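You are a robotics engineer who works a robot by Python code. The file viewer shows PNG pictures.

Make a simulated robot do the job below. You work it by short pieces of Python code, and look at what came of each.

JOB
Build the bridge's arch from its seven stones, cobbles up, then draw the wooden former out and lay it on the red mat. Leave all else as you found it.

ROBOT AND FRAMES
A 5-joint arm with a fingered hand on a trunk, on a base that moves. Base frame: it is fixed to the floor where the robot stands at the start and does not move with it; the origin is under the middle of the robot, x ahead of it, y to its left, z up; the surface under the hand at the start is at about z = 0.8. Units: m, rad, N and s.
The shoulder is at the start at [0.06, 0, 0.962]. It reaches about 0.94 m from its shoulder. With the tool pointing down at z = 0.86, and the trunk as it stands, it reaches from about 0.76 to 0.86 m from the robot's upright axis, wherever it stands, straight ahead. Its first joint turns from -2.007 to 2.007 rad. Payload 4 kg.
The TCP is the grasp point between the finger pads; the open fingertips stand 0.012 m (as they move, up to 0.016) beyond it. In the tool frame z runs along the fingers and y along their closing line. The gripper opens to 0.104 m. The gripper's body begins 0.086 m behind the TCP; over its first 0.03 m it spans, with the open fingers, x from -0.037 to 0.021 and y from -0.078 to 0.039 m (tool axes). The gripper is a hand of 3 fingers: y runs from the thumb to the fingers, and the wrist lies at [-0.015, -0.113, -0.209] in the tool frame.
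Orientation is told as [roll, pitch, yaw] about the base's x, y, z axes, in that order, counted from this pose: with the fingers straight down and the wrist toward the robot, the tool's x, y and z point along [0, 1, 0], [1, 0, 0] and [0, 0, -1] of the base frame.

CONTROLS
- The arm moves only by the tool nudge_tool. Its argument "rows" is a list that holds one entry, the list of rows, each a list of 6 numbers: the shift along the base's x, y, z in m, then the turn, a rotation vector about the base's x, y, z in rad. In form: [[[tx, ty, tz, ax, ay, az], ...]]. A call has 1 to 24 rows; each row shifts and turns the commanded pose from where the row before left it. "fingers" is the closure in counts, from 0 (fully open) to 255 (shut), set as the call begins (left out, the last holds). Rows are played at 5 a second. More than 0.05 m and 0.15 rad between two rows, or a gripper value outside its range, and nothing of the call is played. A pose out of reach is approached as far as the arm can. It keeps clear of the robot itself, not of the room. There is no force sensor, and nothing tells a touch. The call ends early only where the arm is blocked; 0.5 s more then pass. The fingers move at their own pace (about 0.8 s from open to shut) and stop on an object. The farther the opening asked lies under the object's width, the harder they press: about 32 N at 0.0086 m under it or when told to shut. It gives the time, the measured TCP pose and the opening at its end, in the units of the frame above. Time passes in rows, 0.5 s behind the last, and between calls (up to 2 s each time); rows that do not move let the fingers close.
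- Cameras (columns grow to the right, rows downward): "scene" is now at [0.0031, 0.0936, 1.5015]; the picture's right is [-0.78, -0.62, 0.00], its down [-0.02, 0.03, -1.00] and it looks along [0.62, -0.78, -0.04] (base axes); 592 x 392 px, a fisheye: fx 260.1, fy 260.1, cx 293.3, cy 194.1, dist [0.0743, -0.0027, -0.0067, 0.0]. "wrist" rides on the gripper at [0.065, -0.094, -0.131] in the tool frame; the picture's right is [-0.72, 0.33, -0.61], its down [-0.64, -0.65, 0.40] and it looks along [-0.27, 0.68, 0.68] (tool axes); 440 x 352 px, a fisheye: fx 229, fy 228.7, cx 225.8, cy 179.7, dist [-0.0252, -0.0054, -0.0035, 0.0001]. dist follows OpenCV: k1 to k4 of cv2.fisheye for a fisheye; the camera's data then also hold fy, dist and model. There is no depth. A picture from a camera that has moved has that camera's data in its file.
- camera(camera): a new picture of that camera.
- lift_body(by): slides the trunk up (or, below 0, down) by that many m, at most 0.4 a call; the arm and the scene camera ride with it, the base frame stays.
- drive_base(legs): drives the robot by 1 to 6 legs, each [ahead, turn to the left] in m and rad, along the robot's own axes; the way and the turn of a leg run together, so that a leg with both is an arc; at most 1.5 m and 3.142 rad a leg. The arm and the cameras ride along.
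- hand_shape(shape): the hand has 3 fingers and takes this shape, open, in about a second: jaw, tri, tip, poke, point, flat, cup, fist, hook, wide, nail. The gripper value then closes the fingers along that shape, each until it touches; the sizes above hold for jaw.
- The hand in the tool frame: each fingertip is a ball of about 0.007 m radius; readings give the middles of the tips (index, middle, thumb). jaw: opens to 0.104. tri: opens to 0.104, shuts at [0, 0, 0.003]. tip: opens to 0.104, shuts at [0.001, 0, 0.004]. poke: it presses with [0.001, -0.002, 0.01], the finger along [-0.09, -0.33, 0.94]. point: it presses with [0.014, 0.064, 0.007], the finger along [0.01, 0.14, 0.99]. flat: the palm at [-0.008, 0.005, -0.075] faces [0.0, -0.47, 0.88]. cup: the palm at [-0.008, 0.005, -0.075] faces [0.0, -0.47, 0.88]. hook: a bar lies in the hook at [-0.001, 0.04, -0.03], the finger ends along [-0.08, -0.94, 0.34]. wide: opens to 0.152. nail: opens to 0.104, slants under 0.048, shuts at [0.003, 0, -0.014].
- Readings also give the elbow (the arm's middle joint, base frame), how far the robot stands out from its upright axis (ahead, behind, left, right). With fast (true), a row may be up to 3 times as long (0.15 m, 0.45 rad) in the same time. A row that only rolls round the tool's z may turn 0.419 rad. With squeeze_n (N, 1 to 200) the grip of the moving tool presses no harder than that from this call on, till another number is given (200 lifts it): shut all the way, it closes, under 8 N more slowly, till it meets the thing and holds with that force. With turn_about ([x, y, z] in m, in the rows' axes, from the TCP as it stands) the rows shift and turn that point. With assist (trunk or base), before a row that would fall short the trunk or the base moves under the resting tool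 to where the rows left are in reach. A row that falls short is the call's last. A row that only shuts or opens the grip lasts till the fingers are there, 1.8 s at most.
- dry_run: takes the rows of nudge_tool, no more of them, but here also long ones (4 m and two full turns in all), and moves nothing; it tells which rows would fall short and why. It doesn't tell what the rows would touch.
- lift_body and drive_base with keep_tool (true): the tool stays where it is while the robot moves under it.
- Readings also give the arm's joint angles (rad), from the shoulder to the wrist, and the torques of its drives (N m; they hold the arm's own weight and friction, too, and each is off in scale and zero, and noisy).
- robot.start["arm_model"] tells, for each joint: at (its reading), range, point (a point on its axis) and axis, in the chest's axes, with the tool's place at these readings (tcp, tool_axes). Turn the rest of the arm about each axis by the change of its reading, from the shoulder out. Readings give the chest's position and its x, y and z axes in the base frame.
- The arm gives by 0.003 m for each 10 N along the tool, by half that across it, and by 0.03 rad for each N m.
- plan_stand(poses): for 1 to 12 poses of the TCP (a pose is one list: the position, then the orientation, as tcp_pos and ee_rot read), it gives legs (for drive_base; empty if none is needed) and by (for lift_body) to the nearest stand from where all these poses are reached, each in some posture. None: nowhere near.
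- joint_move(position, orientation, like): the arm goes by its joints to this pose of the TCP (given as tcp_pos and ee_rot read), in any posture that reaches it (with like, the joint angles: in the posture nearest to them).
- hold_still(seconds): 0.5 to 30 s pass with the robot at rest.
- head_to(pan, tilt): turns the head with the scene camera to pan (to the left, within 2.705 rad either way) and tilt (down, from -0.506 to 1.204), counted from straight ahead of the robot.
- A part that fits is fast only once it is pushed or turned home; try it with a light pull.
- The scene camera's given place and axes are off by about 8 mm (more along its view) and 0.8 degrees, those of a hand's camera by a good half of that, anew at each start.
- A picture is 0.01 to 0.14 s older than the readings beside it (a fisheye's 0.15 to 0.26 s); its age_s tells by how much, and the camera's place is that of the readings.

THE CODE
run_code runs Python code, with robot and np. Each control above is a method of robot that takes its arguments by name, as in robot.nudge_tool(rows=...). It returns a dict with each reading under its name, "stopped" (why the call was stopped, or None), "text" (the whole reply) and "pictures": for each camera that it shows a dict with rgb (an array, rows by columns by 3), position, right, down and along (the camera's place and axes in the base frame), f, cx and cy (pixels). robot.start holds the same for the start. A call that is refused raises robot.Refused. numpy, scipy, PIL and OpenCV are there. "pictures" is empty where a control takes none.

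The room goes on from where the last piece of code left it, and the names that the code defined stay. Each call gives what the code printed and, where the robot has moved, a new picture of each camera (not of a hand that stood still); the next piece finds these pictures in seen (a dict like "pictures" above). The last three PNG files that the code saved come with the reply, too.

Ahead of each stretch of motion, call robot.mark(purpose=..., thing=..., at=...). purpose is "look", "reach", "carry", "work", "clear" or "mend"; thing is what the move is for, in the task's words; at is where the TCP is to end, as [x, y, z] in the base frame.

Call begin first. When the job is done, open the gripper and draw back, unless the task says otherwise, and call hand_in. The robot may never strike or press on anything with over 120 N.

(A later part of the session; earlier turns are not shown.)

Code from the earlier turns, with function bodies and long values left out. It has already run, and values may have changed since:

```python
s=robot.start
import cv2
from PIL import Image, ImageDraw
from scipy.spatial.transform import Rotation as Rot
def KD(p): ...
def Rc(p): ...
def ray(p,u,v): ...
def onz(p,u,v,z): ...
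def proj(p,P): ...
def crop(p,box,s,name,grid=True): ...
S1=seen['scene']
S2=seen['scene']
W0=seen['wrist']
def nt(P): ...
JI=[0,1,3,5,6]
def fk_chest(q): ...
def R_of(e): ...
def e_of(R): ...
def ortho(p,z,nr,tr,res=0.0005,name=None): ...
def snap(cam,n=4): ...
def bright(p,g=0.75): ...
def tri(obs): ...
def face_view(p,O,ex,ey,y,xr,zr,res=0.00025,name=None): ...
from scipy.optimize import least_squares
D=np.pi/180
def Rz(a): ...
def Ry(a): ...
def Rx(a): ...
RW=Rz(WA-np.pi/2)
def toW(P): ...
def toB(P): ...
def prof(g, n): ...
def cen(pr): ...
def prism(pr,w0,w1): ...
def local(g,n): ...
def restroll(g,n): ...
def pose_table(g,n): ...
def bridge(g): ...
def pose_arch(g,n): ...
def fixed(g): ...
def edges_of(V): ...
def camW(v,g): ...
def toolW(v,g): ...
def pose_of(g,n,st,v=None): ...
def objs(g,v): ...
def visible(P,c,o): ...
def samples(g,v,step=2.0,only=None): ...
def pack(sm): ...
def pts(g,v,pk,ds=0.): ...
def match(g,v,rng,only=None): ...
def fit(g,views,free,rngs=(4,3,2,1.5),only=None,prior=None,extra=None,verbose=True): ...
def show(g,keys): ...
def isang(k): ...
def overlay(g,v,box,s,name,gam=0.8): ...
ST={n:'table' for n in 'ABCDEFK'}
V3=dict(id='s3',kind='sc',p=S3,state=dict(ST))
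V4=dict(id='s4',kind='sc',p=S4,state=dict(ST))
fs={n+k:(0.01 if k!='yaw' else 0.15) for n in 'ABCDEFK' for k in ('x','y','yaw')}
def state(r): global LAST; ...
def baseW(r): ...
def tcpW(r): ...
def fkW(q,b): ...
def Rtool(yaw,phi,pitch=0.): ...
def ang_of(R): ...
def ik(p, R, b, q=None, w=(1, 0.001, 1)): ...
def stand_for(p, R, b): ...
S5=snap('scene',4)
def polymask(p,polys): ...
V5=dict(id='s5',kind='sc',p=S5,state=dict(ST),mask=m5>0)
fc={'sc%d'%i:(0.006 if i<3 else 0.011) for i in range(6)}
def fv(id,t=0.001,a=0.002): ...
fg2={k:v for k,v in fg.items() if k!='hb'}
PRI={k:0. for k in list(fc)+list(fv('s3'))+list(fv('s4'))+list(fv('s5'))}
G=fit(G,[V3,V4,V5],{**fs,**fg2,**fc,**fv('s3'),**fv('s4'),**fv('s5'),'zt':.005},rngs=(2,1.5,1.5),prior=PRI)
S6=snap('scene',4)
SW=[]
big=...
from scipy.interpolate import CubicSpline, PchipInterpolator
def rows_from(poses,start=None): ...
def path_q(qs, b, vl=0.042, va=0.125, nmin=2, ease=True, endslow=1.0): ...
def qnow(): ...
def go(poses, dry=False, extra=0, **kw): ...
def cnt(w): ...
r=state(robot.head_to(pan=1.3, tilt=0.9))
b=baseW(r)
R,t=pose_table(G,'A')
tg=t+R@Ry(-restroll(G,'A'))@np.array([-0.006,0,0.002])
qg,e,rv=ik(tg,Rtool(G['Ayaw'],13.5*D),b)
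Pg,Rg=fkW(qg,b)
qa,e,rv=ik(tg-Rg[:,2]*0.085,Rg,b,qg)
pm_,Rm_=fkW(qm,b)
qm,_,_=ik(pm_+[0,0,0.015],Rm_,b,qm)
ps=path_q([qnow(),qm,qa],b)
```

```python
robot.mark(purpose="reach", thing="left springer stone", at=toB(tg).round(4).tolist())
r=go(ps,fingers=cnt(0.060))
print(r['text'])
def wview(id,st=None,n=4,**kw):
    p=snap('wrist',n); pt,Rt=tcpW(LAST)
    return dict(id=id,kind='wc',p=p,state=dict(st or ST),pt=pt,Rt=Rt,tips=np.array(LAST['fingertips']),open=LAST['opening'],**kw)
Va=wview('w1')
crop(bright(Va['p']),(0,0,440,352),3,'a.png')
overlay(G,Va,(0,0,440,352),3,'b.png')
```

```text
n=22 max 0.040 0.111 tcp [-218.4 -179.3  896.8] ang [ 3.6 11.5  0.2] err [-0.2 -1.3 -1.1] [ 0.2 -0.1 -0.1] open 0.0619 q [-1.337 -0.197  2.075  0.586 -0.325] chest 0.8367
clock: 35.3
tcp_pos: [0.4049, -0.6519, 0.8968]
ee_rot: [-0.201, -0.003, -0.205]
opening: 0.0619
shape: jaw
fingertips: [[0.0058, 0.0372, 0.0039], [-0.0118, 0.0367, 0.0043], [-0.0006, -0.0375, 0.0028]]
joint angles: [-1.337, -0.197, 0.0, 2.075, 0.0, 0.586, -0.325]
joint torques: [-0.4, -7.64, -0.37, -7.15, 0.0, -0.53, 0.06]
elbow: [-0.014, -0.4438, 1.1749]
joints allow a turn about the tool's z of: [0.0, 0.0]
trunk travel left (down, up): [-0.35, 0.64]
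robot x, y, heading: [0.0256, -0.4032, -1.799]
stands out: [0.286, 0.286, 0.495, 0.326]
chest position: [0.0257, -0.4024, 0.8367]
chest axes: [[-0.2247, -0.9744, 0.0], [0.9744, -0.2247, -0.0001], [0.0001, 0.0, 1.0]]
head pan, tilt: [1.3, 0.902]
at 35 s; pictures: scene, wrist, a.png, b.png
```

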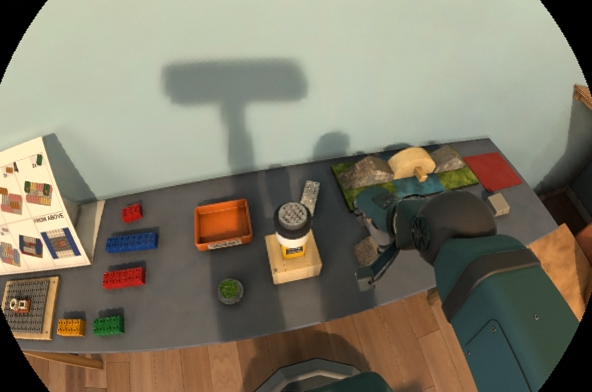

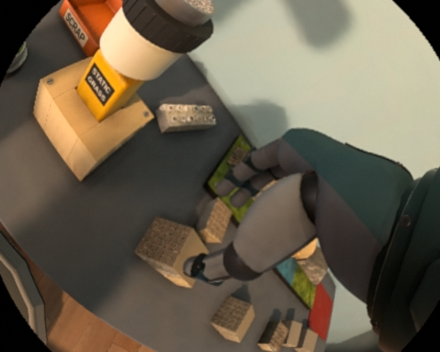

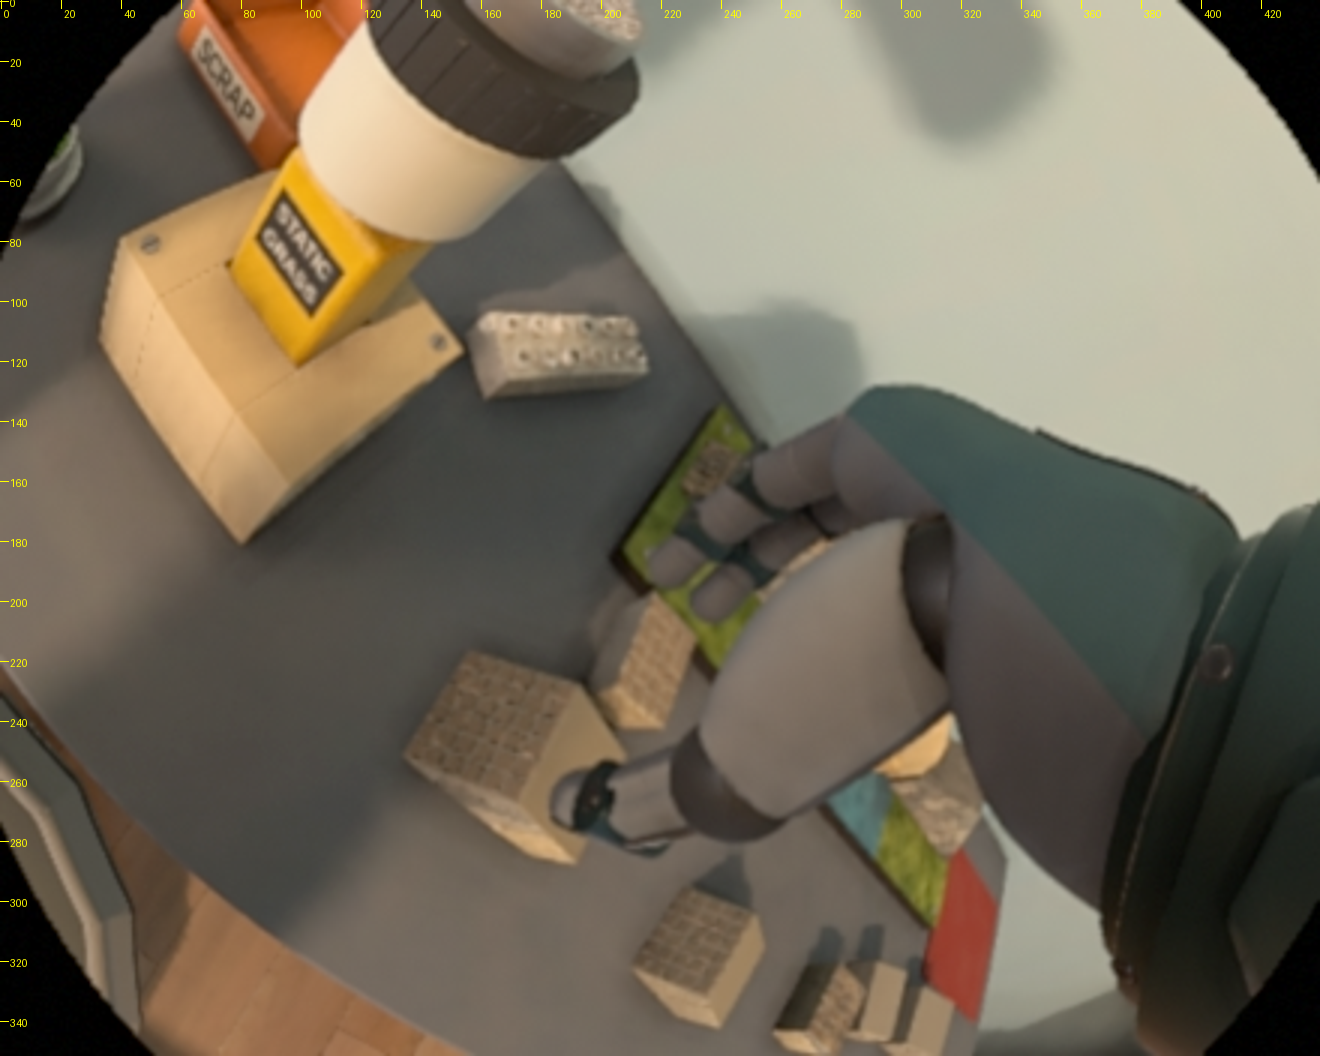

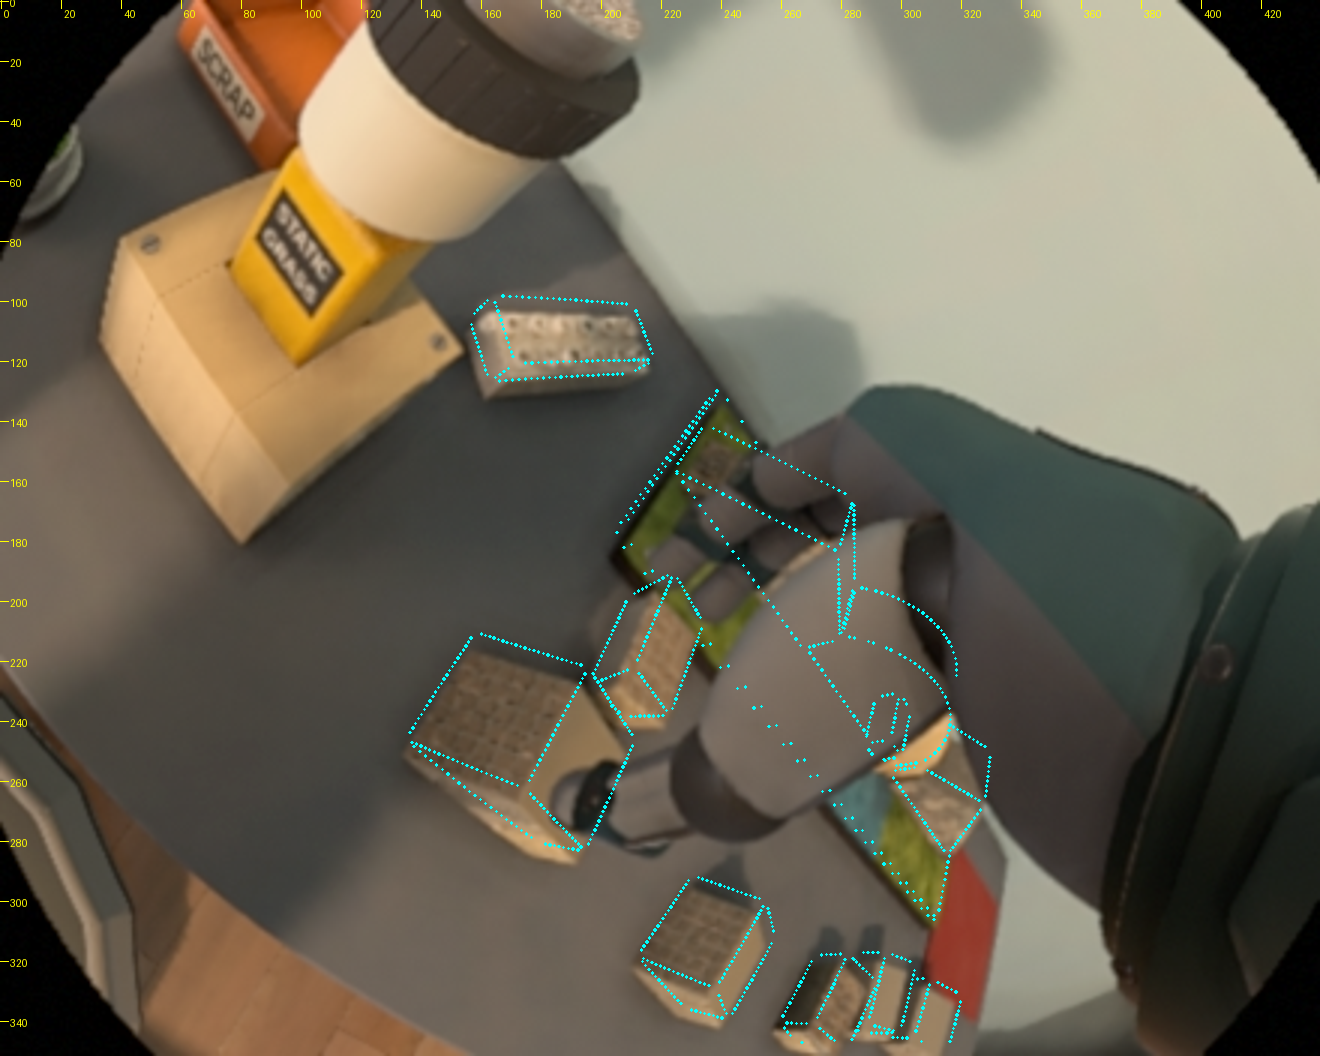

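```python
def tipdraw(g,v,im,box,s):
    cam=camW(v,g); Rt,pt=toolW(v,g); d=ImageDraw.Draw(im)
    for t_ in v['tips']:
        c=pt+Rt@t_; e=c-cam['position']; e/=np.linalg.norm(e); u=np.cross(e,[0,0,1]); u/=np.linalg.norm(u); w=np.cross(e,u)
        for a_ in np.linspace(0,2*np.pi,24,endpoint=False):
            x,y=(proj(cam,c+0.007*(u*np.cos(a_)+w*np.sin(a_)))-box[:2]+.5)*s; d.ellipse([x-1.5,y-1.5,x+1.5,y+1.5],fill=(255,0,0))
    return im
box=(125,170,275,350)
im=crop(bright(Va['p'],0.7),box,7,'a.png'); tipdraw(G,Va,im,np.array(box),7).save('a.png')
box=(160,150,270,320)
Vw0=dict(id='w0',kind='wc',p=W0,state={},pt=tcpW(s)[0],Rt=tcpW(s)[1],tips=np.array(s['fingertips']))
im=crop(bright(W0,0.7),box,7,'b.png'); tipdraw(G,Vw0,im,np.array(box),7).save('b.png')
```

```text
at 35 s; pictures: a.png, b.png
```

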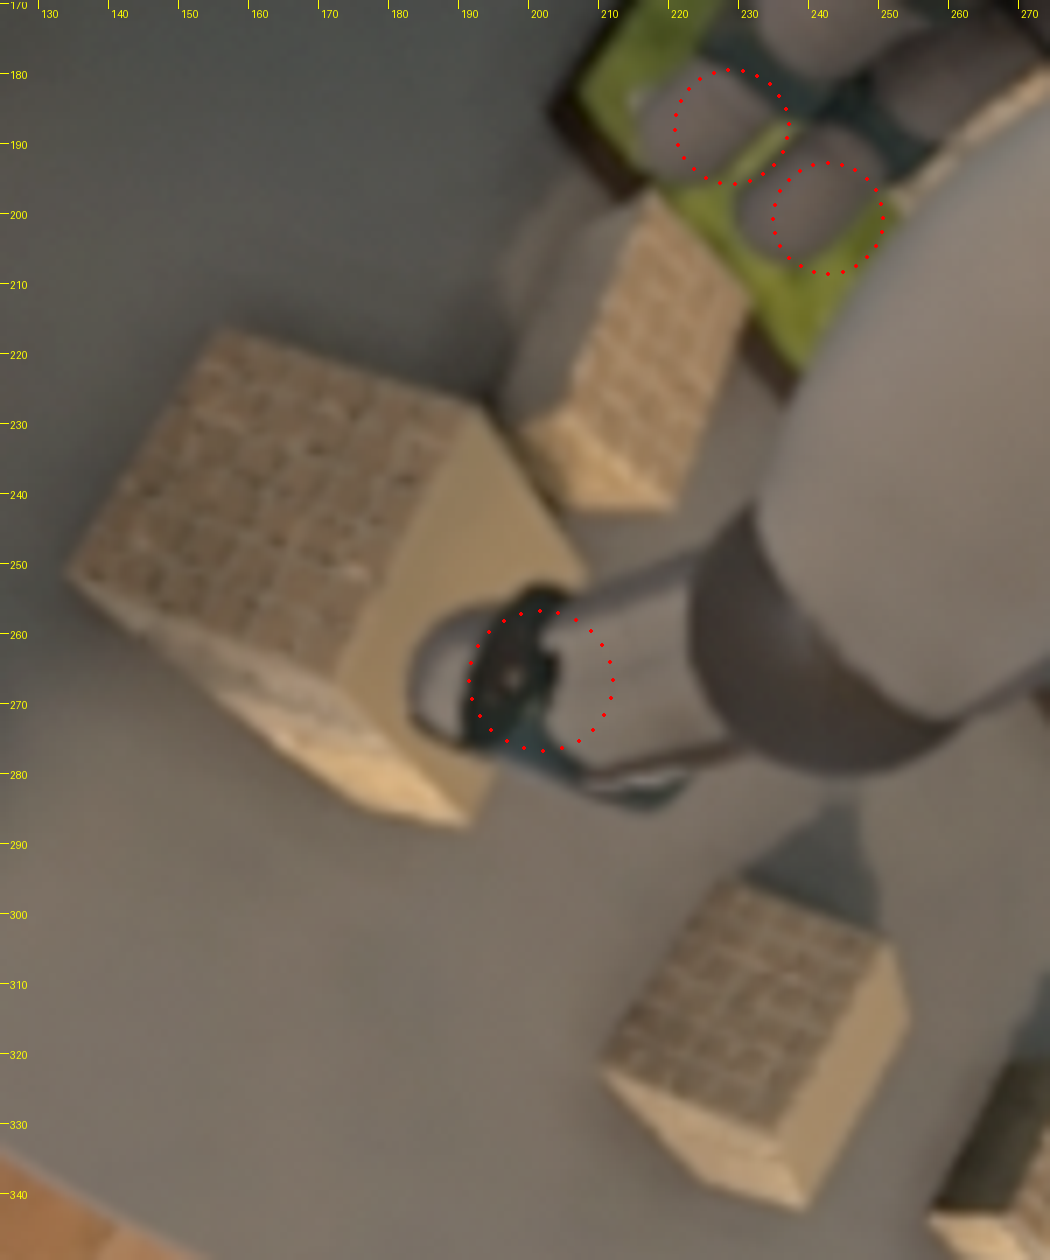

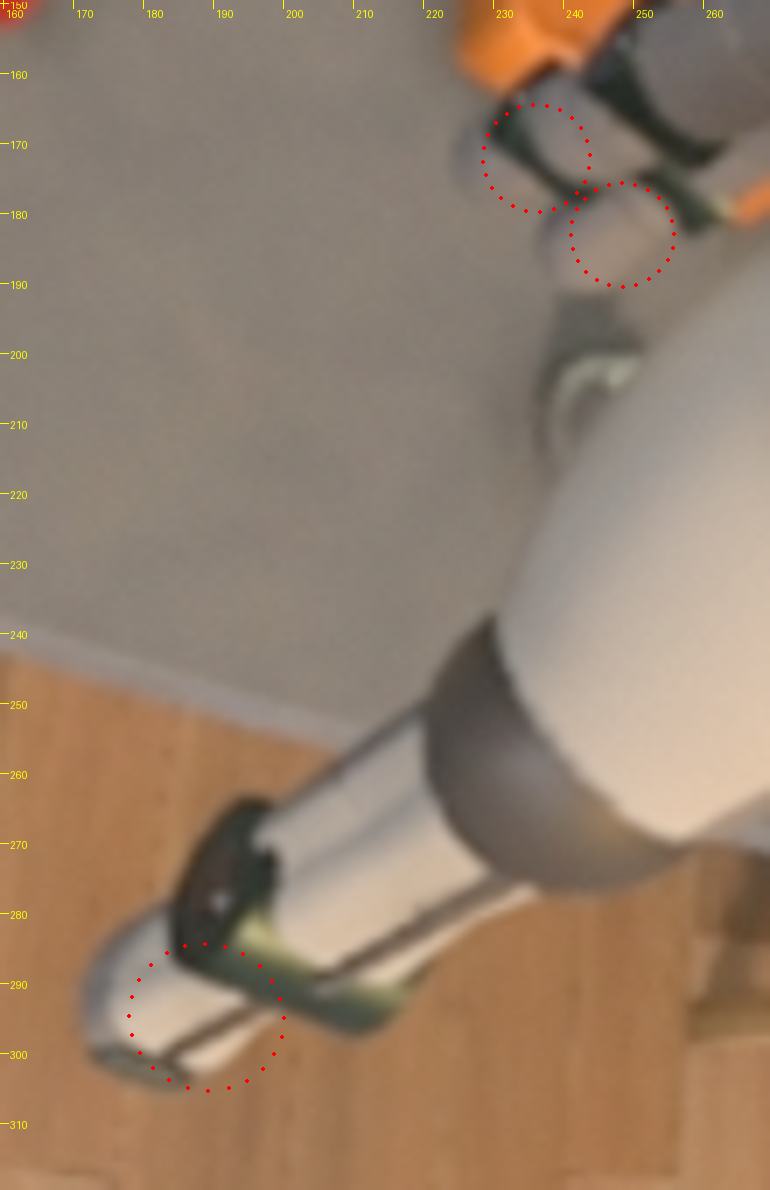

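```python
crop(SW[2],(485,250,555,310),16,'a.png')
crop(S6,(240,115,300,165),16,'b.png')
print(toW(onz(SW[2],528,277,0.815)),toW(onz(S6,277,137,0.815)))
for n,(u,v) in dict(cardFL=(268,158),cardFR=(337.5,239),tabFL=(203.5,151),tabBack=(280,131),blue=(257,144),white=(218,153)).items(): print(n,toW(onz(S6,u,v,0.8)).round(3))
print('card top L',toW(tri([(S6,306.5,81),(SW[2],584,232)])), 'top R',toW(tri([(S6,405,134),(S5,71,102.5)])))
```

```text
[-1.34085568 -0.00707534  0.815     ] [-1.37295682e+00  1.09510719e-03  8.15000000e-01]
cardFL [-1.265 -0.088  0.8  ]
cardFR [-0.829 -0.092  0.8  ]
tabFL [-1.445 -0.291  0.8  ]
tabBack [-1.444  0.049  0.8  ]
blue [-1.385 -0.083  0.8  ]
white [-1.398 -0.243  0.8  ]
card top L [-1.20415731  0.02901196  1.07852795] top R [-0.84566288  0.08975062  1.05268532]
at 35 s; pictures: a.png, b.png
```

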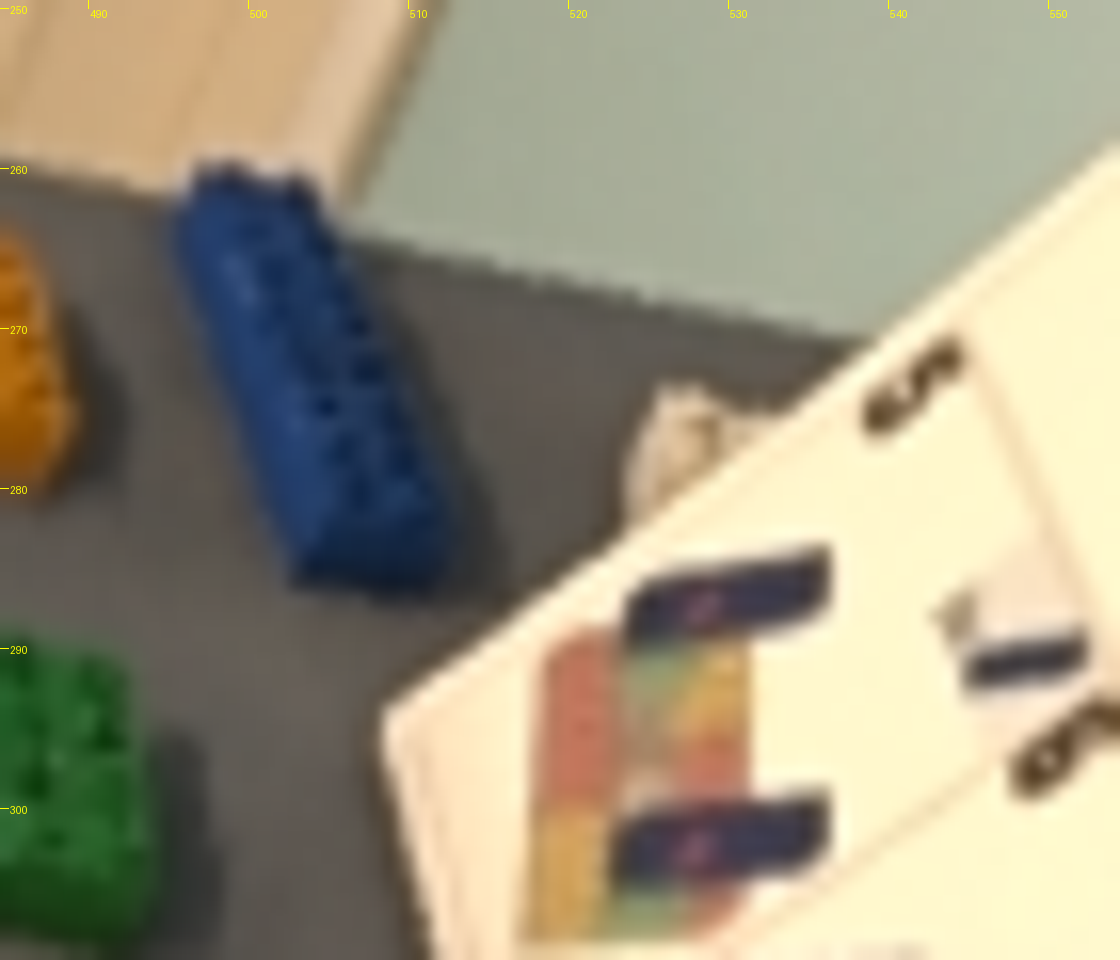

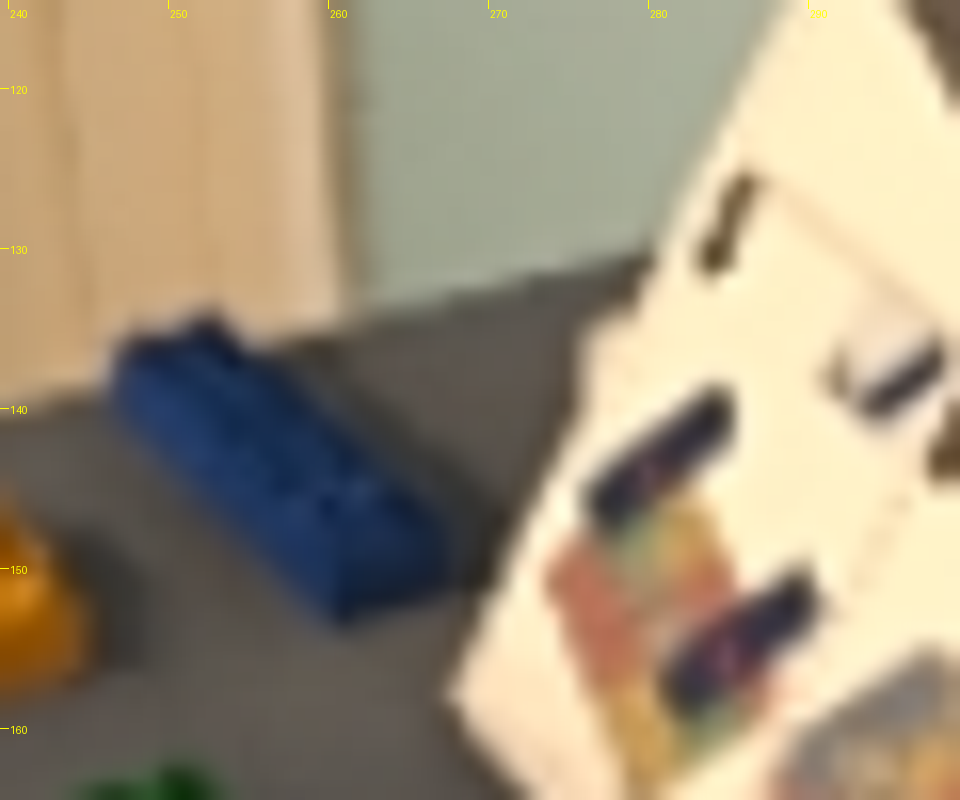

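```python
HP=[(214,186),(222,177),(232,165),(248,148),(280,136),(290,126),(305,126),(345,140),(400,160),(440,165),(440,352),(378,352),(366,305),(330,280),(316,240),(272,268),(255,281),(232,279),(220,287),(205,284),(190,279),(181,270),(184,258),(200,251),(222,246),(232,235),(240,212),(236,209),(228,202),(229,196),(218,197)]
def handmask(g,v):
    m=np.zeros((352,440),np.uint8); cv2.fillPoly(m,[np.array(HP,np.int32)],1)
    cam=camW(v,g); Rt,pt=toolW(v,g)
    for k,t_ in enumerate(v['tips']):
        u=proj(cam,pt+Rt@t_); cv2.line(m,tuple(int(round(x)) for x in u),[(240,175),(255,187),(225,262)][k],1,[17,17,23][k])
    m=cv2.dilate(m,np.ones((5,5),np.uint8))
    yy,xx=np.mgrid[:352,:440]; m[np.hypot(xx-225.8,yy-179.7)>238]=1
    return m>0
for v in (V3,V4,V5): v['state']['K']=None
ST['K']=None; Va['state']['K']=None
TIPOBS=[(Va,np.array([[223.6,187.8],[237.8,199.3],[193.2,266.8]])),(Vw0,np.array([[231.8,172.3],[244.5,183.8],[181.8,293.4]]))]
def tipres(g):
    out=[]
    for v,o in TIPOBS:
        Rt,pt=toolW(v,g); out.append(((proj(camW(v,g),pt+v['tips']@Rt.T)-o)/0.8).ravel())
    return np.concatenate(out)
fw={'wc%d'%i:(0.0035 if i<3 else 0.007) for i in range(6)}
PRI.update({k:0. for k in fw})
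sol=least_squares(lambda x: np.r_[tipres({**G,**dict(zip(fw,x*np.array(list(fw.values()))))}),x],np.zeros(6))
G.update(zip(fw,sol.x*np.array(list(fw.values())))); show(G,fw); print((tipres(G)*0.8).round(1))
Va['mask']=handmask(G,Va)
G=fit(G,[Va],fv('w1',0.004,0.004),rngs=(6,4,3,2)); show(G,fv('w1'))
fs={k:v for k,v in fs.items() if k[0]!='K'}; fg2={k:v for k,v in fg2.items() if k[0]!='K'}
PRI.update({k:0. for k in fv('w1')})
G=fit(G,[V3,V4,V5,Va],{**fs,**fg2,**fc,**fw,**fv('s3'),**fv('s4'),**fv('s5'),**fv('w1',0.0005,0.002),'zt':.005},rngs=(2,1.5,1.5),prior=PRI,extra=tipres)
show(G,list(fg2)+['zt']); show(G,fs); show(G,fc); show(G,fw); show(G,fv('w1')); print((tipres(G)*0.8).round(1))
box=(120,120,340,352)
im=overlay(G,Va,box,6,'a.png'); tipdraw(G,Va,im,np.array(box),6).save('a.png')
```

```text
wc0=4.9(0.0)  wc1=0.3(0.0)  wc2=0.0(0.0)  wc3=0.0(0.0)  wc4=-0.1(0.0)  wc5=-0.3(0.0)
[ 0.2 -0.3 -0.1  1.4  1.5 -0.6 -0.4 -0.3 -0.7 -0.8 -0.5  0.6]
rms 0.667 518
w1_0=-5.4(0.3)  w1_1=3.9(0.4)  w1_2=4.7(0.5)  w1_3=-0.7(0.1)  w1_4=0.3(0.1)  w1_5=0.1(0.0)
rms 0.449 2653
bx=2.5(1.6)  by=16.5(1.7)  byaw=0.4(0.2)  R=75.3(0.6)  zc=-9.0(1.0)  th=62.8(0.4)  L0=65.6(0.4)  L1=44.3(0.3)  L2=32.0(0.3)  L3=24.3(0.3)  W=49.7(0.2)  Wa=49.3(0.4)  xe=203.4(0.9)  he=-0.2(0.5)  Rf=75.3(0.8)  Wf=43.2(0.6)  fx=-0.7(0.3)  fy=0.0(0.4)  xf=66.1(0.4)  bw=207.6(0.9)  bf=-83.7(0.5)  bb=61.4(0.6)  hw=9.2(0.4)  hz0=23.2(1.5)  hz1=39.6(0.9)  hl=37.0(0.9)  zt=797.2(1.3)
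Ax=-187.5(0.9)  Ay=-179.8(0.9)  Ayaw=3.3(0.4)  Bx=-167.2(1.0)  By=-109.2(1.1)  Byaw=7.1(0.6)  Cx=-56.4(1.2)  Cy=-198.8(1.1)  Cyaw=-12.7(0.5)  Dx=54.1(1.5)  Dy=-187.1(1.3)  Dyaw=-13.5(0.7)  Ex=117.0(1.8)  Ey=-162.6(1.5)  Eyaw=4.3(0.8)  Fx=211.9(2.1)  Fy=-155.8(1.7)  Fyaw=-3.2(0.8)
sc0=5.3(1.4)  sc1=-2.6(1.6)  sc2=2.9(1.8)  sc3=-1.1(0.2)  sc4=-0.1(0.1)  sc5=-0.6(0.2)
wc0=6.0(0.5)  wc1=-0.7(0.7)  wc2=-0.6(1.0)  wc3=-0.2(0.2)  wc4=-0.5(0.1)  wc5=-0.3(0.2)
w1_0=-0.1(0.5)  w1_1=0.0(0.5)  w1_2=0.0(0.5)  w1_3=-0.0(0.1)  w1_4=0.0(0.1)  w1_5=0.0(0.1)
[ 0.3 -0.1 -0.   1.5  1.4 -0.6 -0.2 -0.1 -0.5 -0.7 -0.7  0.3]
at 35 s; pictures: a.png
```

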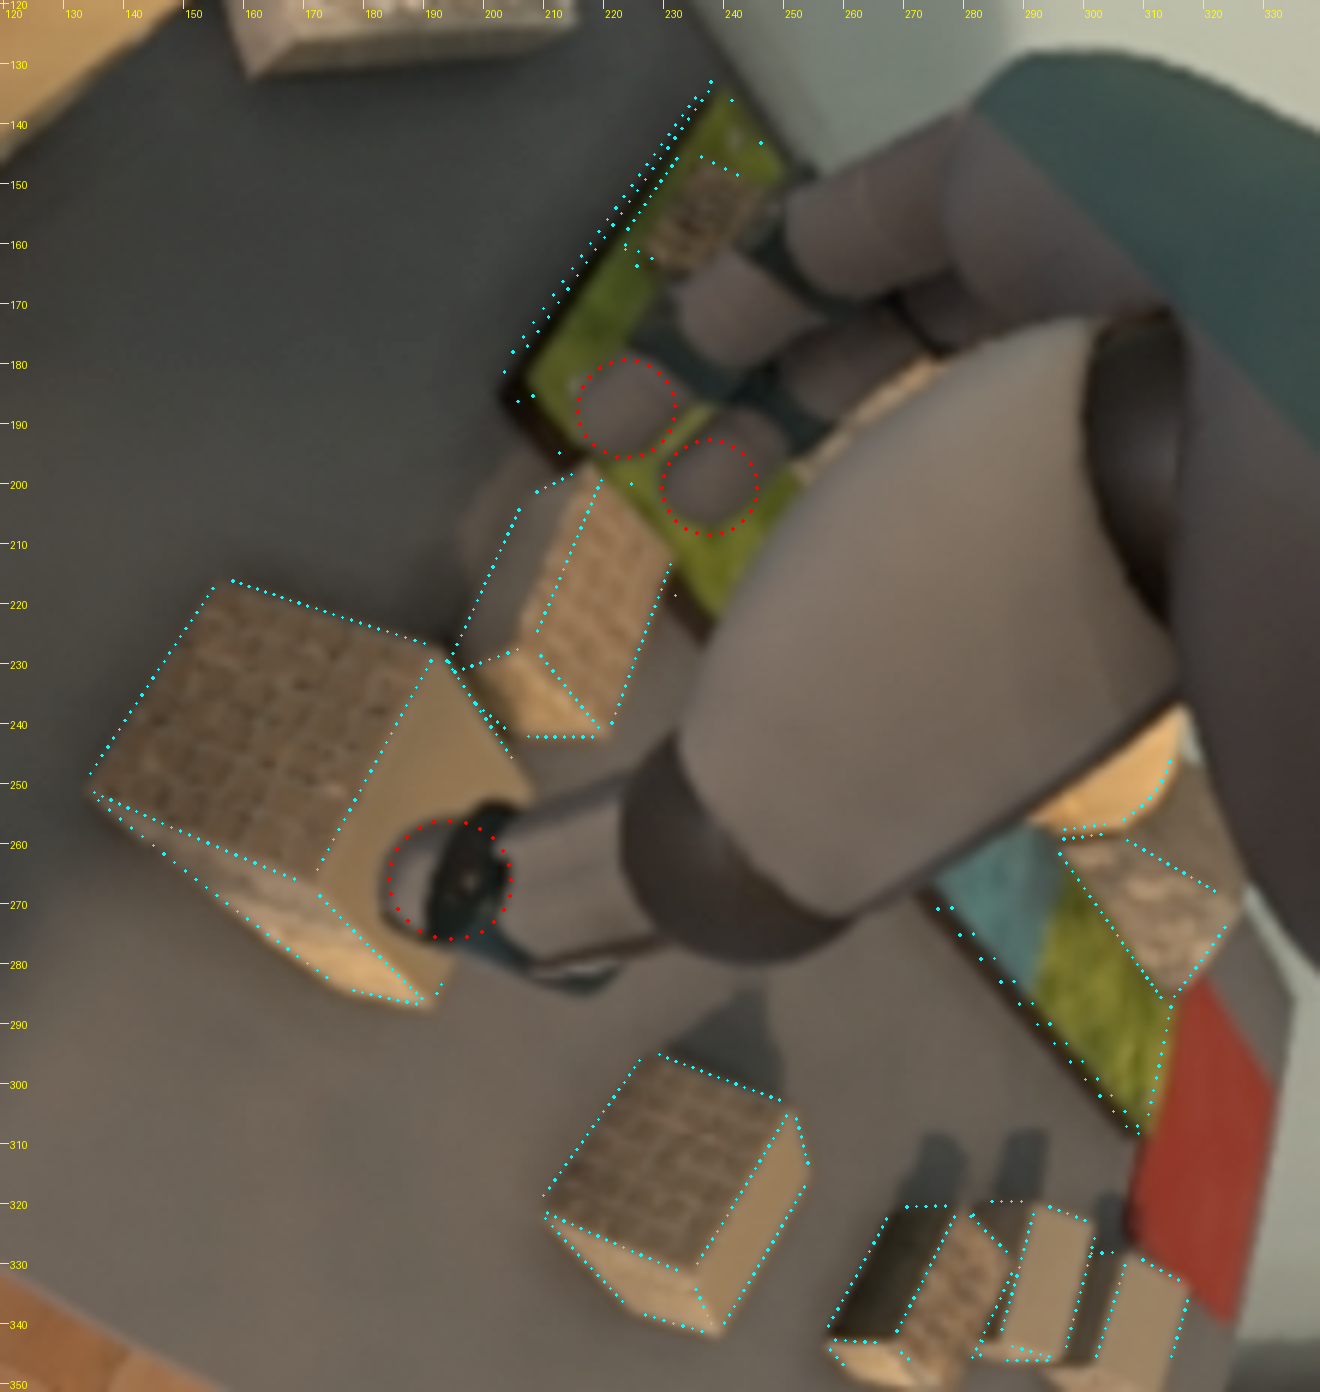

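```python
def trial(name,as_):
    g=dict(G); g.update(KL=G['W'],KH=G['L3']*np.cos(9*D),Kt=2*(G['R']+G['L3'])*np.sin(G['th']/7),Kb=2*G['R']*np.sin(G['th']/7))
    vs=[dict(v,state=dict(v['state'])) for v in (V3,V4,V5,Va)]
    for k in ('x','y','yaw'): g[as_+k]=G[name+k]
    for v in vs:
        v['state'][name]=None
        for o in 'BDK': v['state'][o]=None
        v['state'][as_]='table'
    g=fit(g,vs,{as_+'x':.01,as_+'y':.01,as_+'yaw':.1},rngs=(2.5,2,1.5),only=[as_],verbose=False)
    es=[]
    for v in vs:
        m=match(g,v,2.5,[as_]); e=((pts(g,v,m[0])-m[1])*m[2]).sum(1); es.append(np.sqrt((m[3]*e**2).sum()/m[3].sum()))
    print(name,'as',as_,np.round(es,2),end=' '); show(g,[as_+k for k in ('x','y','yaw')]); return g,vs
big=Image.new('RGB',(1500,1100))
for i,(n,box) in enumerate((('B',(190,195,240,250)),('D',(250,300,300,352)))):
    for j,a_ in enumerate('BKD'):
        g,vs=trial(n,a_); big.paste(overlay(g,vs[3],box,10,'c.png'),(500*j,550*i))
big.save('c.png')
```

```text
B as B [0.47 0.72 0.78 0.62] Bx=-167.2(0.2)  By=-109.2(0.3)  Byaw=7.1(0.6)
B as K [0.44 0.45 0.43 0.52] Kx=-166.7(0.2)  Ky=-108.9(0.2)  Kyaw=7.4(0.6)
B as D [0.39 0.49 1.05 0.61] Dx=-166.1(0.2)  Dy=-109.8(0.2)  Dyaw=7.4(0.7)
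D as B [0.64 0.93 1.33 0.72] Bx=52.5(0.3)  By=-186.7(0.3)  Byaw=-13.7(0.8)
D as K [0.7  0.95 1.04 0.55] Kx=53.4(0.2)  Ky=-186.3(0.3)  Kyaw=-13.1(0.8)
D as D [0.36 0.37 0.52 0.63] Dx=54.1(0.2)  Dy=-187.0(0.2)  Dyaw=-13.5(0.7)
at 35 s; pictures: c.png
```

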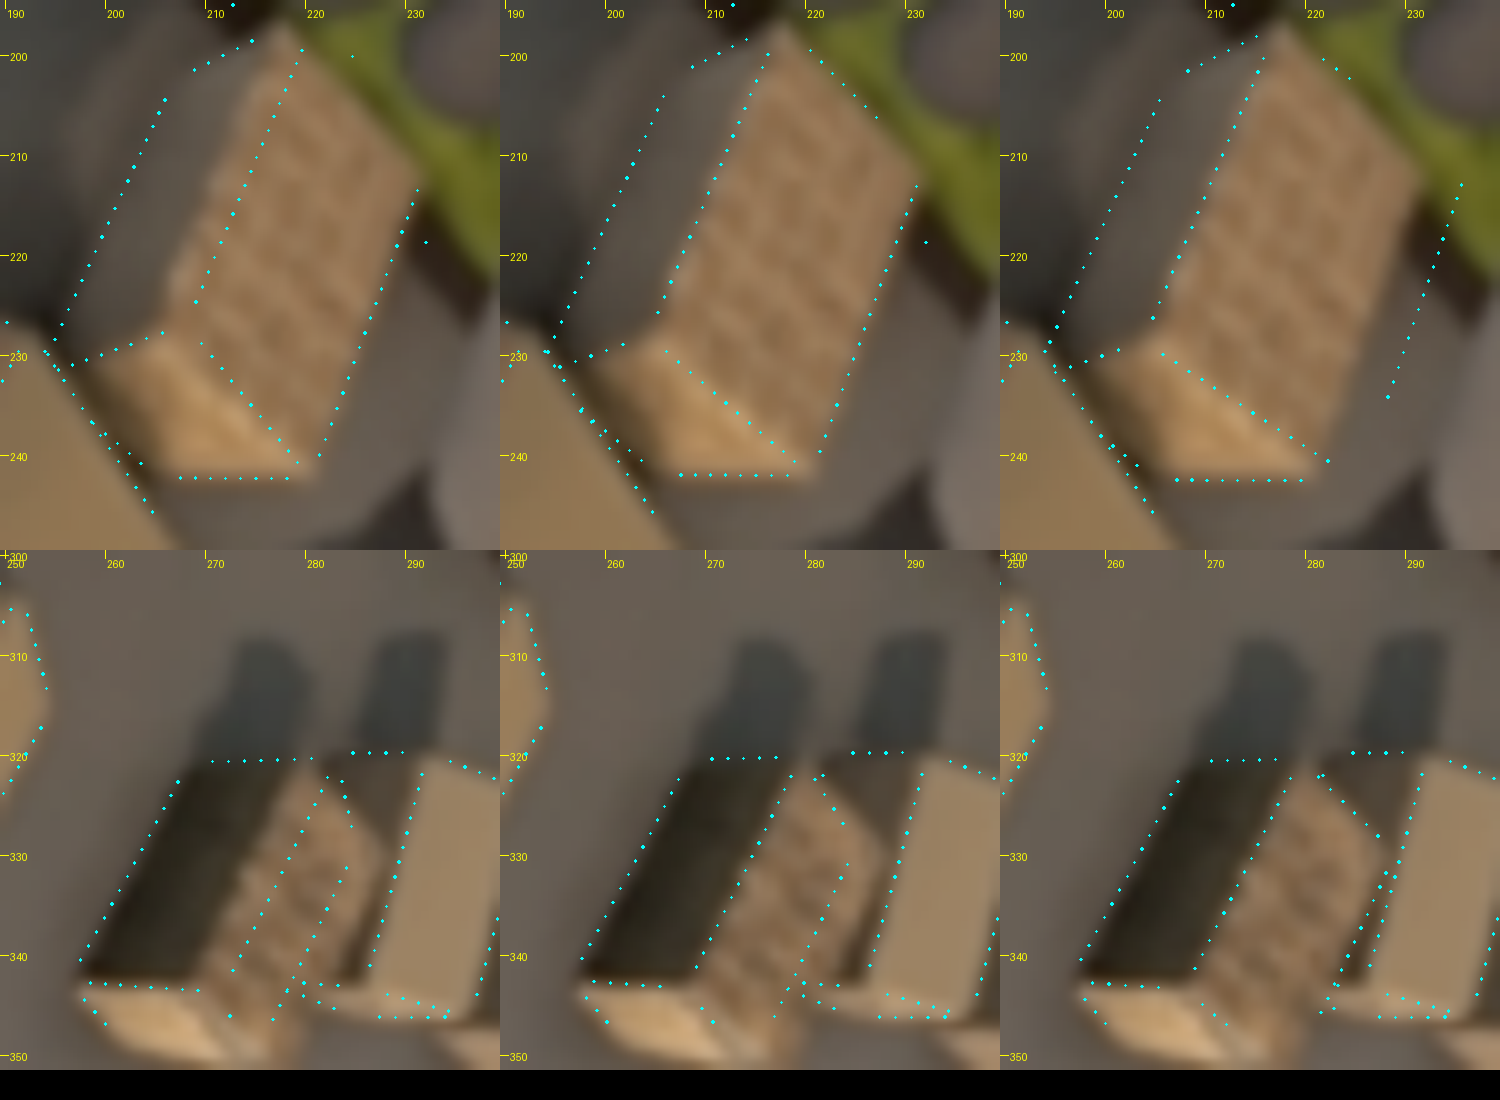

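```python
_prof=prof
def prof(g,n):
    if n=='K':
        t=g['th']/7; f=lambda sg,r:[sg*r*np.sin(t),r*np.cos(t)]
        return np.array([f(-1,g['R']),f(1,g['R']),f(1,g['R']+g['L3']),f(-1,g['R']+g['L3'])])
    return _prof(g,n)
def local(g,n):
    pr=prof(g,n); return prism(pr-cen(pr),-g['W']/2,g['W']/2)
G.update(Kx=-0.1667,Ky=-0.1089,Kyaw=7.4*D)
for st in [ST]+[v['state'] for v in (V3,V4,V5,Va)]: st['K']='table'; st['B']=None
fs={n+k:(0.01 if k!='yaw' else 0.15) for n in 'ACDEFK' for k in ('x','y','yaw')}
def grasp_pose(n,off,b,dy=0.):
    R,t=pose_table(G,n); p=t+Rz(G[n+'yaw'])@np.array([off[0],dy,0]); p[2]=G['zt']+off[1]
    q,e,rv=ik(p,Rtool(G[n+'yaw'],ang_of(tcpW(LAST)[1])[1]),b); return q,fkW(q,b)
def line_to(p,R,b,n,w=(1,1e-3,1),ease=True):
    q=qnow(); p0,R0=fkW(q,b); rv=Rot.from_matrix(R@R0.T).as_rotvec(); out=[]
    ww=np.ones(n)
    if ease and n>=3: ww[0]=0.7; ww[-1]=0.45
    for s_ in np.cumsum(ww)/ww.sum():
        q,_,_=ik(p0+(p-p0)*s_,Rot.from_rotvec(rv*s_).as_matrix()@R0,b,q,w); out.append(fkW(q,b))
    return out
b=baseW(LAST)
qg,(Pg,Rg)=grasp_pose('A',(-0.008,0.019),b,-0.001); print(Pg,ang_of(Rg)/D)
robot.mark(purpose="reach", thing="left springer stone", at=toB(Pg).round(4).tolist())
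r=go(line_to(Pg-Rg[:,2]*0.032,Rg,b,4),fingers=cnt(0.056))
Vb=wview('w2'); Vb['mask']=handmask(G,Vb); print(Vb['tips'])
PRI.update({k:0. for k in fv('w2')})
G=fit(G,[Vb],fv('w2',0.002,0.003),rngs=(3,2)); show(G,fv('w2'))
VIEWS=[V3,V4,V5,Va,Vb]
def fviews(vs): 
    o={}
    for v in vs: o.update(fv(v['id'],0.001,0.002) if v['kind']=='sc' else fv(v['id'],0.0006,0.002))
    PRI.update({k:0. for k in o}); return o
G=fit(G,VIEWS,{**fs,**fg2,**fc,**fw,**fviews(VIEWS),'zt':.005},rngs=(2,1.5),prior=PRI,extra=tipres)
show(G,list(fg2)+['zt']); show(G,fs); show(G,fw); show(G,fv('w2'))
box=(120,120,340,352)
im=overlay(G,Vb,box,6,'a.png'); tipdraw(G,Vb,im,np.array(box),6).save('a.png')
```

```text
[-0.19542913 -0.18130646  0.81624558] [ 3.31158584e+00  1.33476464e+01 -5.76552929e-07]
n=4 max 0.017 0.007 tcp [-202.9 -181.6  847.1] ang [ 3.4 12.7 -0.2] err [-0.1  0.1 -0.3] [-0.2 -0.1  0. ] open 0.0556 q [-1.304 -0.148  2.175  0.442 -0.36 ] chest 0.8367
[[ 0.006   0.0346  0.004 ]
 [-0.0109  0.0352  0.0043]
 [ 0.0007 -0.0363  0.0028]]
rms 0.598 451
w2_0=-0.7(0.2)  w2_1=-0.5(0.3)  w2_2=0.1(0.4)  w2_3=-0.1(0.1)  w2_4=0.1(0.1)  w2_5=-0.0(0.0)
rms 0.451 3051
bx=3.6(1.5)  by=17.0(1.6)  byaw=0.4(0.2)  R=75.3(0.6)  zc=-9.1(0.9)  th=62.8(0.4)  L0=65.6(0.3)  L1=44.5(0.3)  L2=32.9(0.3)  L3=24.5(0.3)  W=49.6(0.2)  Wa=49.4(0.4)  xe=203.9(0.9)  he=0.2(0.7)  Rf=75.4(0.8)  Wf=43.2(0.5)  fx=-0.7(0.3)  fy=0.0(0.4)  xf=66.1(0.4)  bw=207.8(0.9)  bf=-83.6(0.5)  bb=61.5(0.6)  hw=9.2(0.4)  hz0=23.3(1.4)  hz1=39.5(0.9)  hl=37.1(0.9)  zt=797.4(1.2)
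Ax=-186.9(0.8)  Ay=-179.6(0.9)  Ayaw=2.9(0.3)  Cx=-55.8(1.1)  Cy=-198.7(1.0)  Cyaw=-12.5(0.4)  Dx=54.9(1.5)  Dy=-187.0(1.2)  Dyaw=-13.6(0.7)  Ex=117.5(1.7)  Ey=-162.5(1.4)  Eyaw=4.3(0.8)  Fx=212.8(2.1)  Fy=-155.7(1.7)  Fyaw=-3.0(0.7)  Kx=-166.2(0.9)  Ky=-108.6(1.0)  Kyaw=7.6(0.6)
wc0=6.2(0.4)  wc1=-0.9(0.7)  wc2=-0.7(1.0)  wc3=-0.2(0.2)  wc4=-0.5(0.1)  wc5=-0.3(0.1)
w2_0=-0.3(0.5)  w2_1=-0.3(0.5)  w2_2=-0.1(0.5)  w2_3=-0.1(0.1)  w2_4=0.0(0.1)  w2_5=-0.0(0.1)
at 37 s; pictures: scene, wrist, a.png
```

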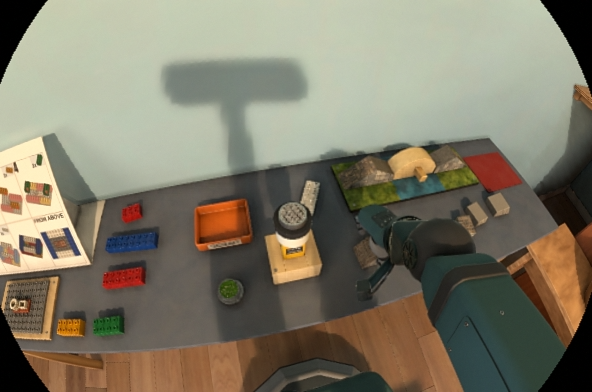

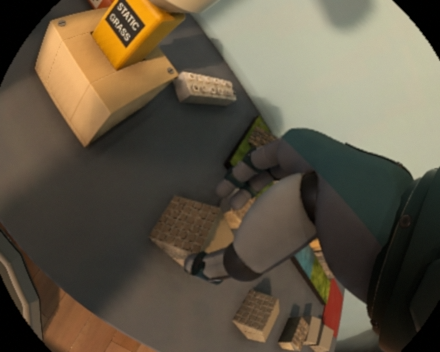

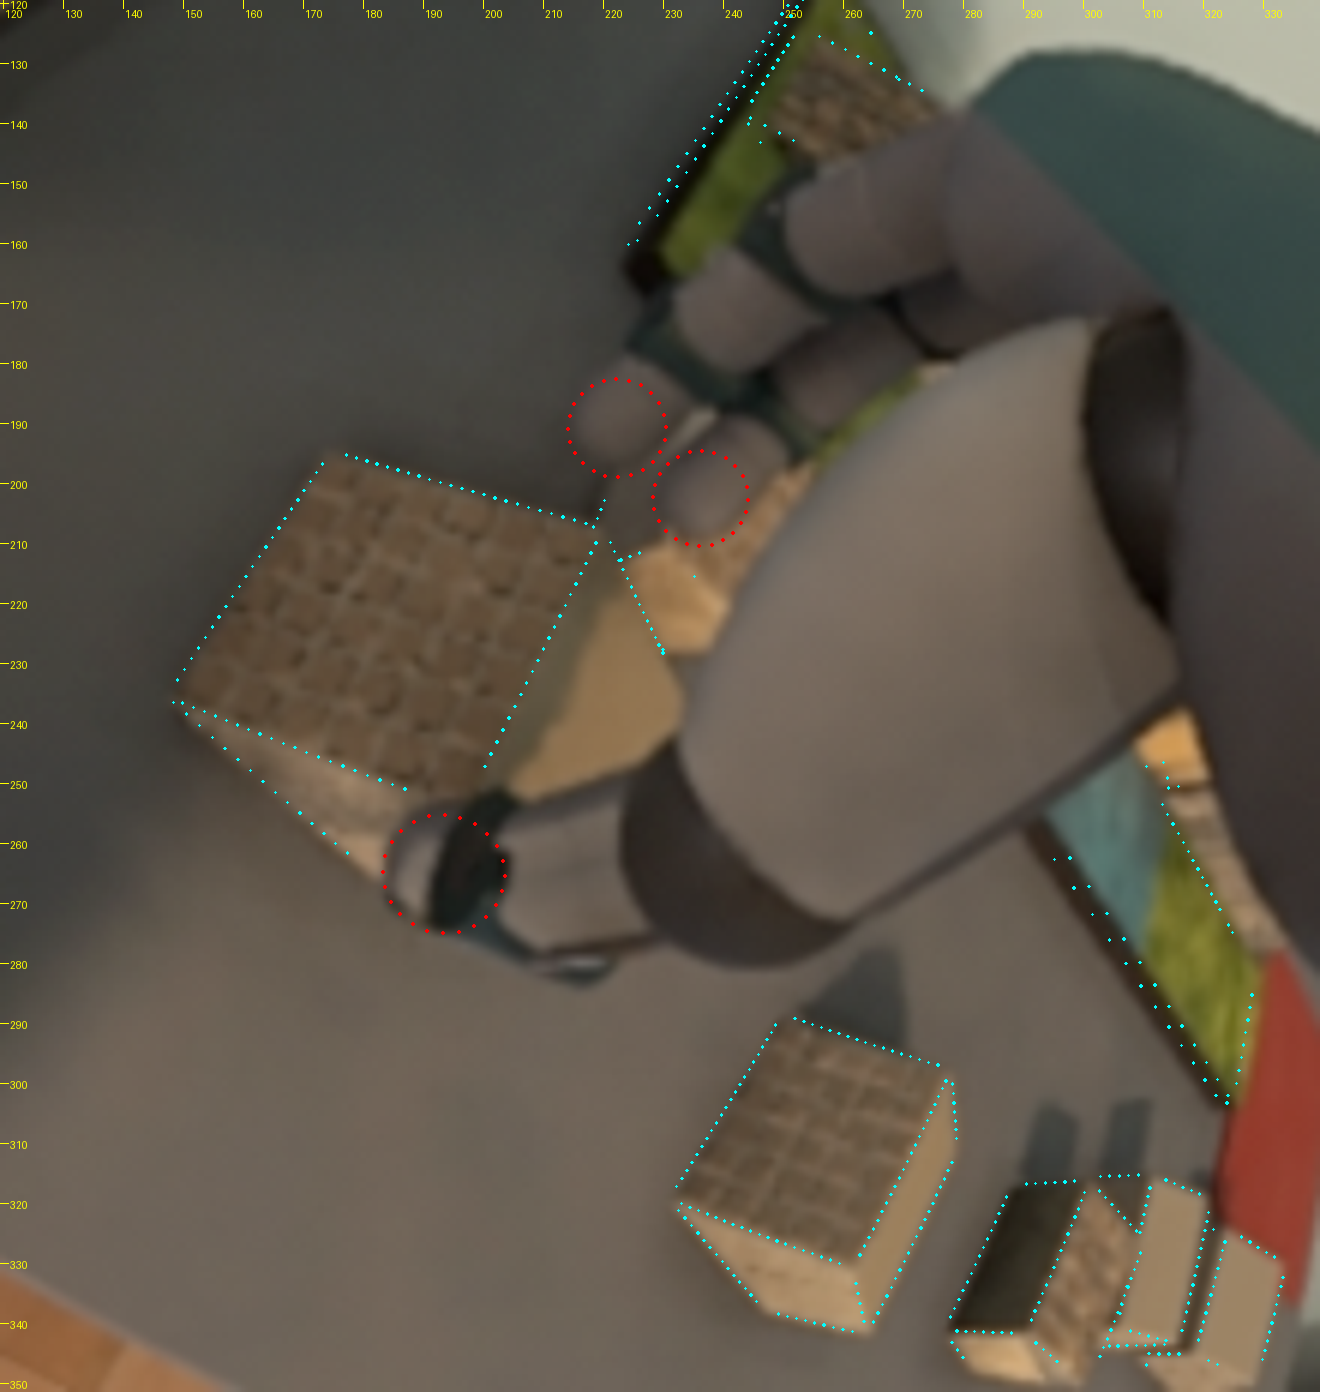

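```python
qg,(Pg,Rg)=grasp_pose('A',(-0.008,0.019),b,0.0); print(Pg,ang_of(Rg)/D)
robot.mark(purpose="reach", thing="left springer stone", at=toB(Pg).round(4).tolist())
r=go(line_to(Pg,Rg,b,4))
r=state(robot.nudge_tool(rows=[[[0.]*6]],fingers=255,squeeze_n=14)); print(r['text'])
Vc=wview('w3'); Vc['mask']=handmask(G,Vc)
box=(120,120,340,352)
im=overlay(G,Vc,box,6,'a.png'); tipdraw(G,Vc,im,np.array(box),6).save('a.png')
```

```text
[-0.1948817  -0.17996636  0.81635754] [ 2.94396040e+00  1.30892229e+01 -1.14071117e-07]
n=4 max 0.010 0.003 tcp [-196.6 -179.8  818.3] ang [ 3.1 13.1  0.1] err [-1.7  0.2  1.9] [ 0.1 -0.   0.1] open 0.0555 q [-1.29  -0.106  2.225  0.34  -0.37 ] chest 0.8367
clock: 38.9
tcp_pos: [0.3988, -0.6726, 0.8185]
ee_rot: [-0.229, -0.002, -0.214]
opening: 0.0438
shape: jaw
fingertips: [[0.0063, 0.0292, 0.0036], [-0.011, 0.0304, 0.0038], [0.0, -0.0298, 0.0039]]
joint angles: [-1.29, -0.106, 0.0, 2.227, 0.0, 0.34, -0.37]
joint torques: [0.15, -8.21, -0.45, -7.03, 0.05, -0.39, -0.02]
elbow: [0.0122, -0.4615, 1.1782]
joints allow a turn about the tool's z of: [0.0, 0.0]
trunk travel left (down, up): [-0.35, 0.64]
robot x, y, heading: [0.0256, -0.4032, -1.799]
stands out: [0.286, 0.286, 0.489, 0.326]
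chest position: [0.0257, -0.4024, 0.8367]
chest axes: [[-0.2247, -0.9744, 0.0001], [0.9744, -0.2247, -0.0002], [0.0002, 0.0, 1.0]]
head pan, tilt: [1.3, 0.902]
at 39 s; pictures: scene, wrist, a.png
```

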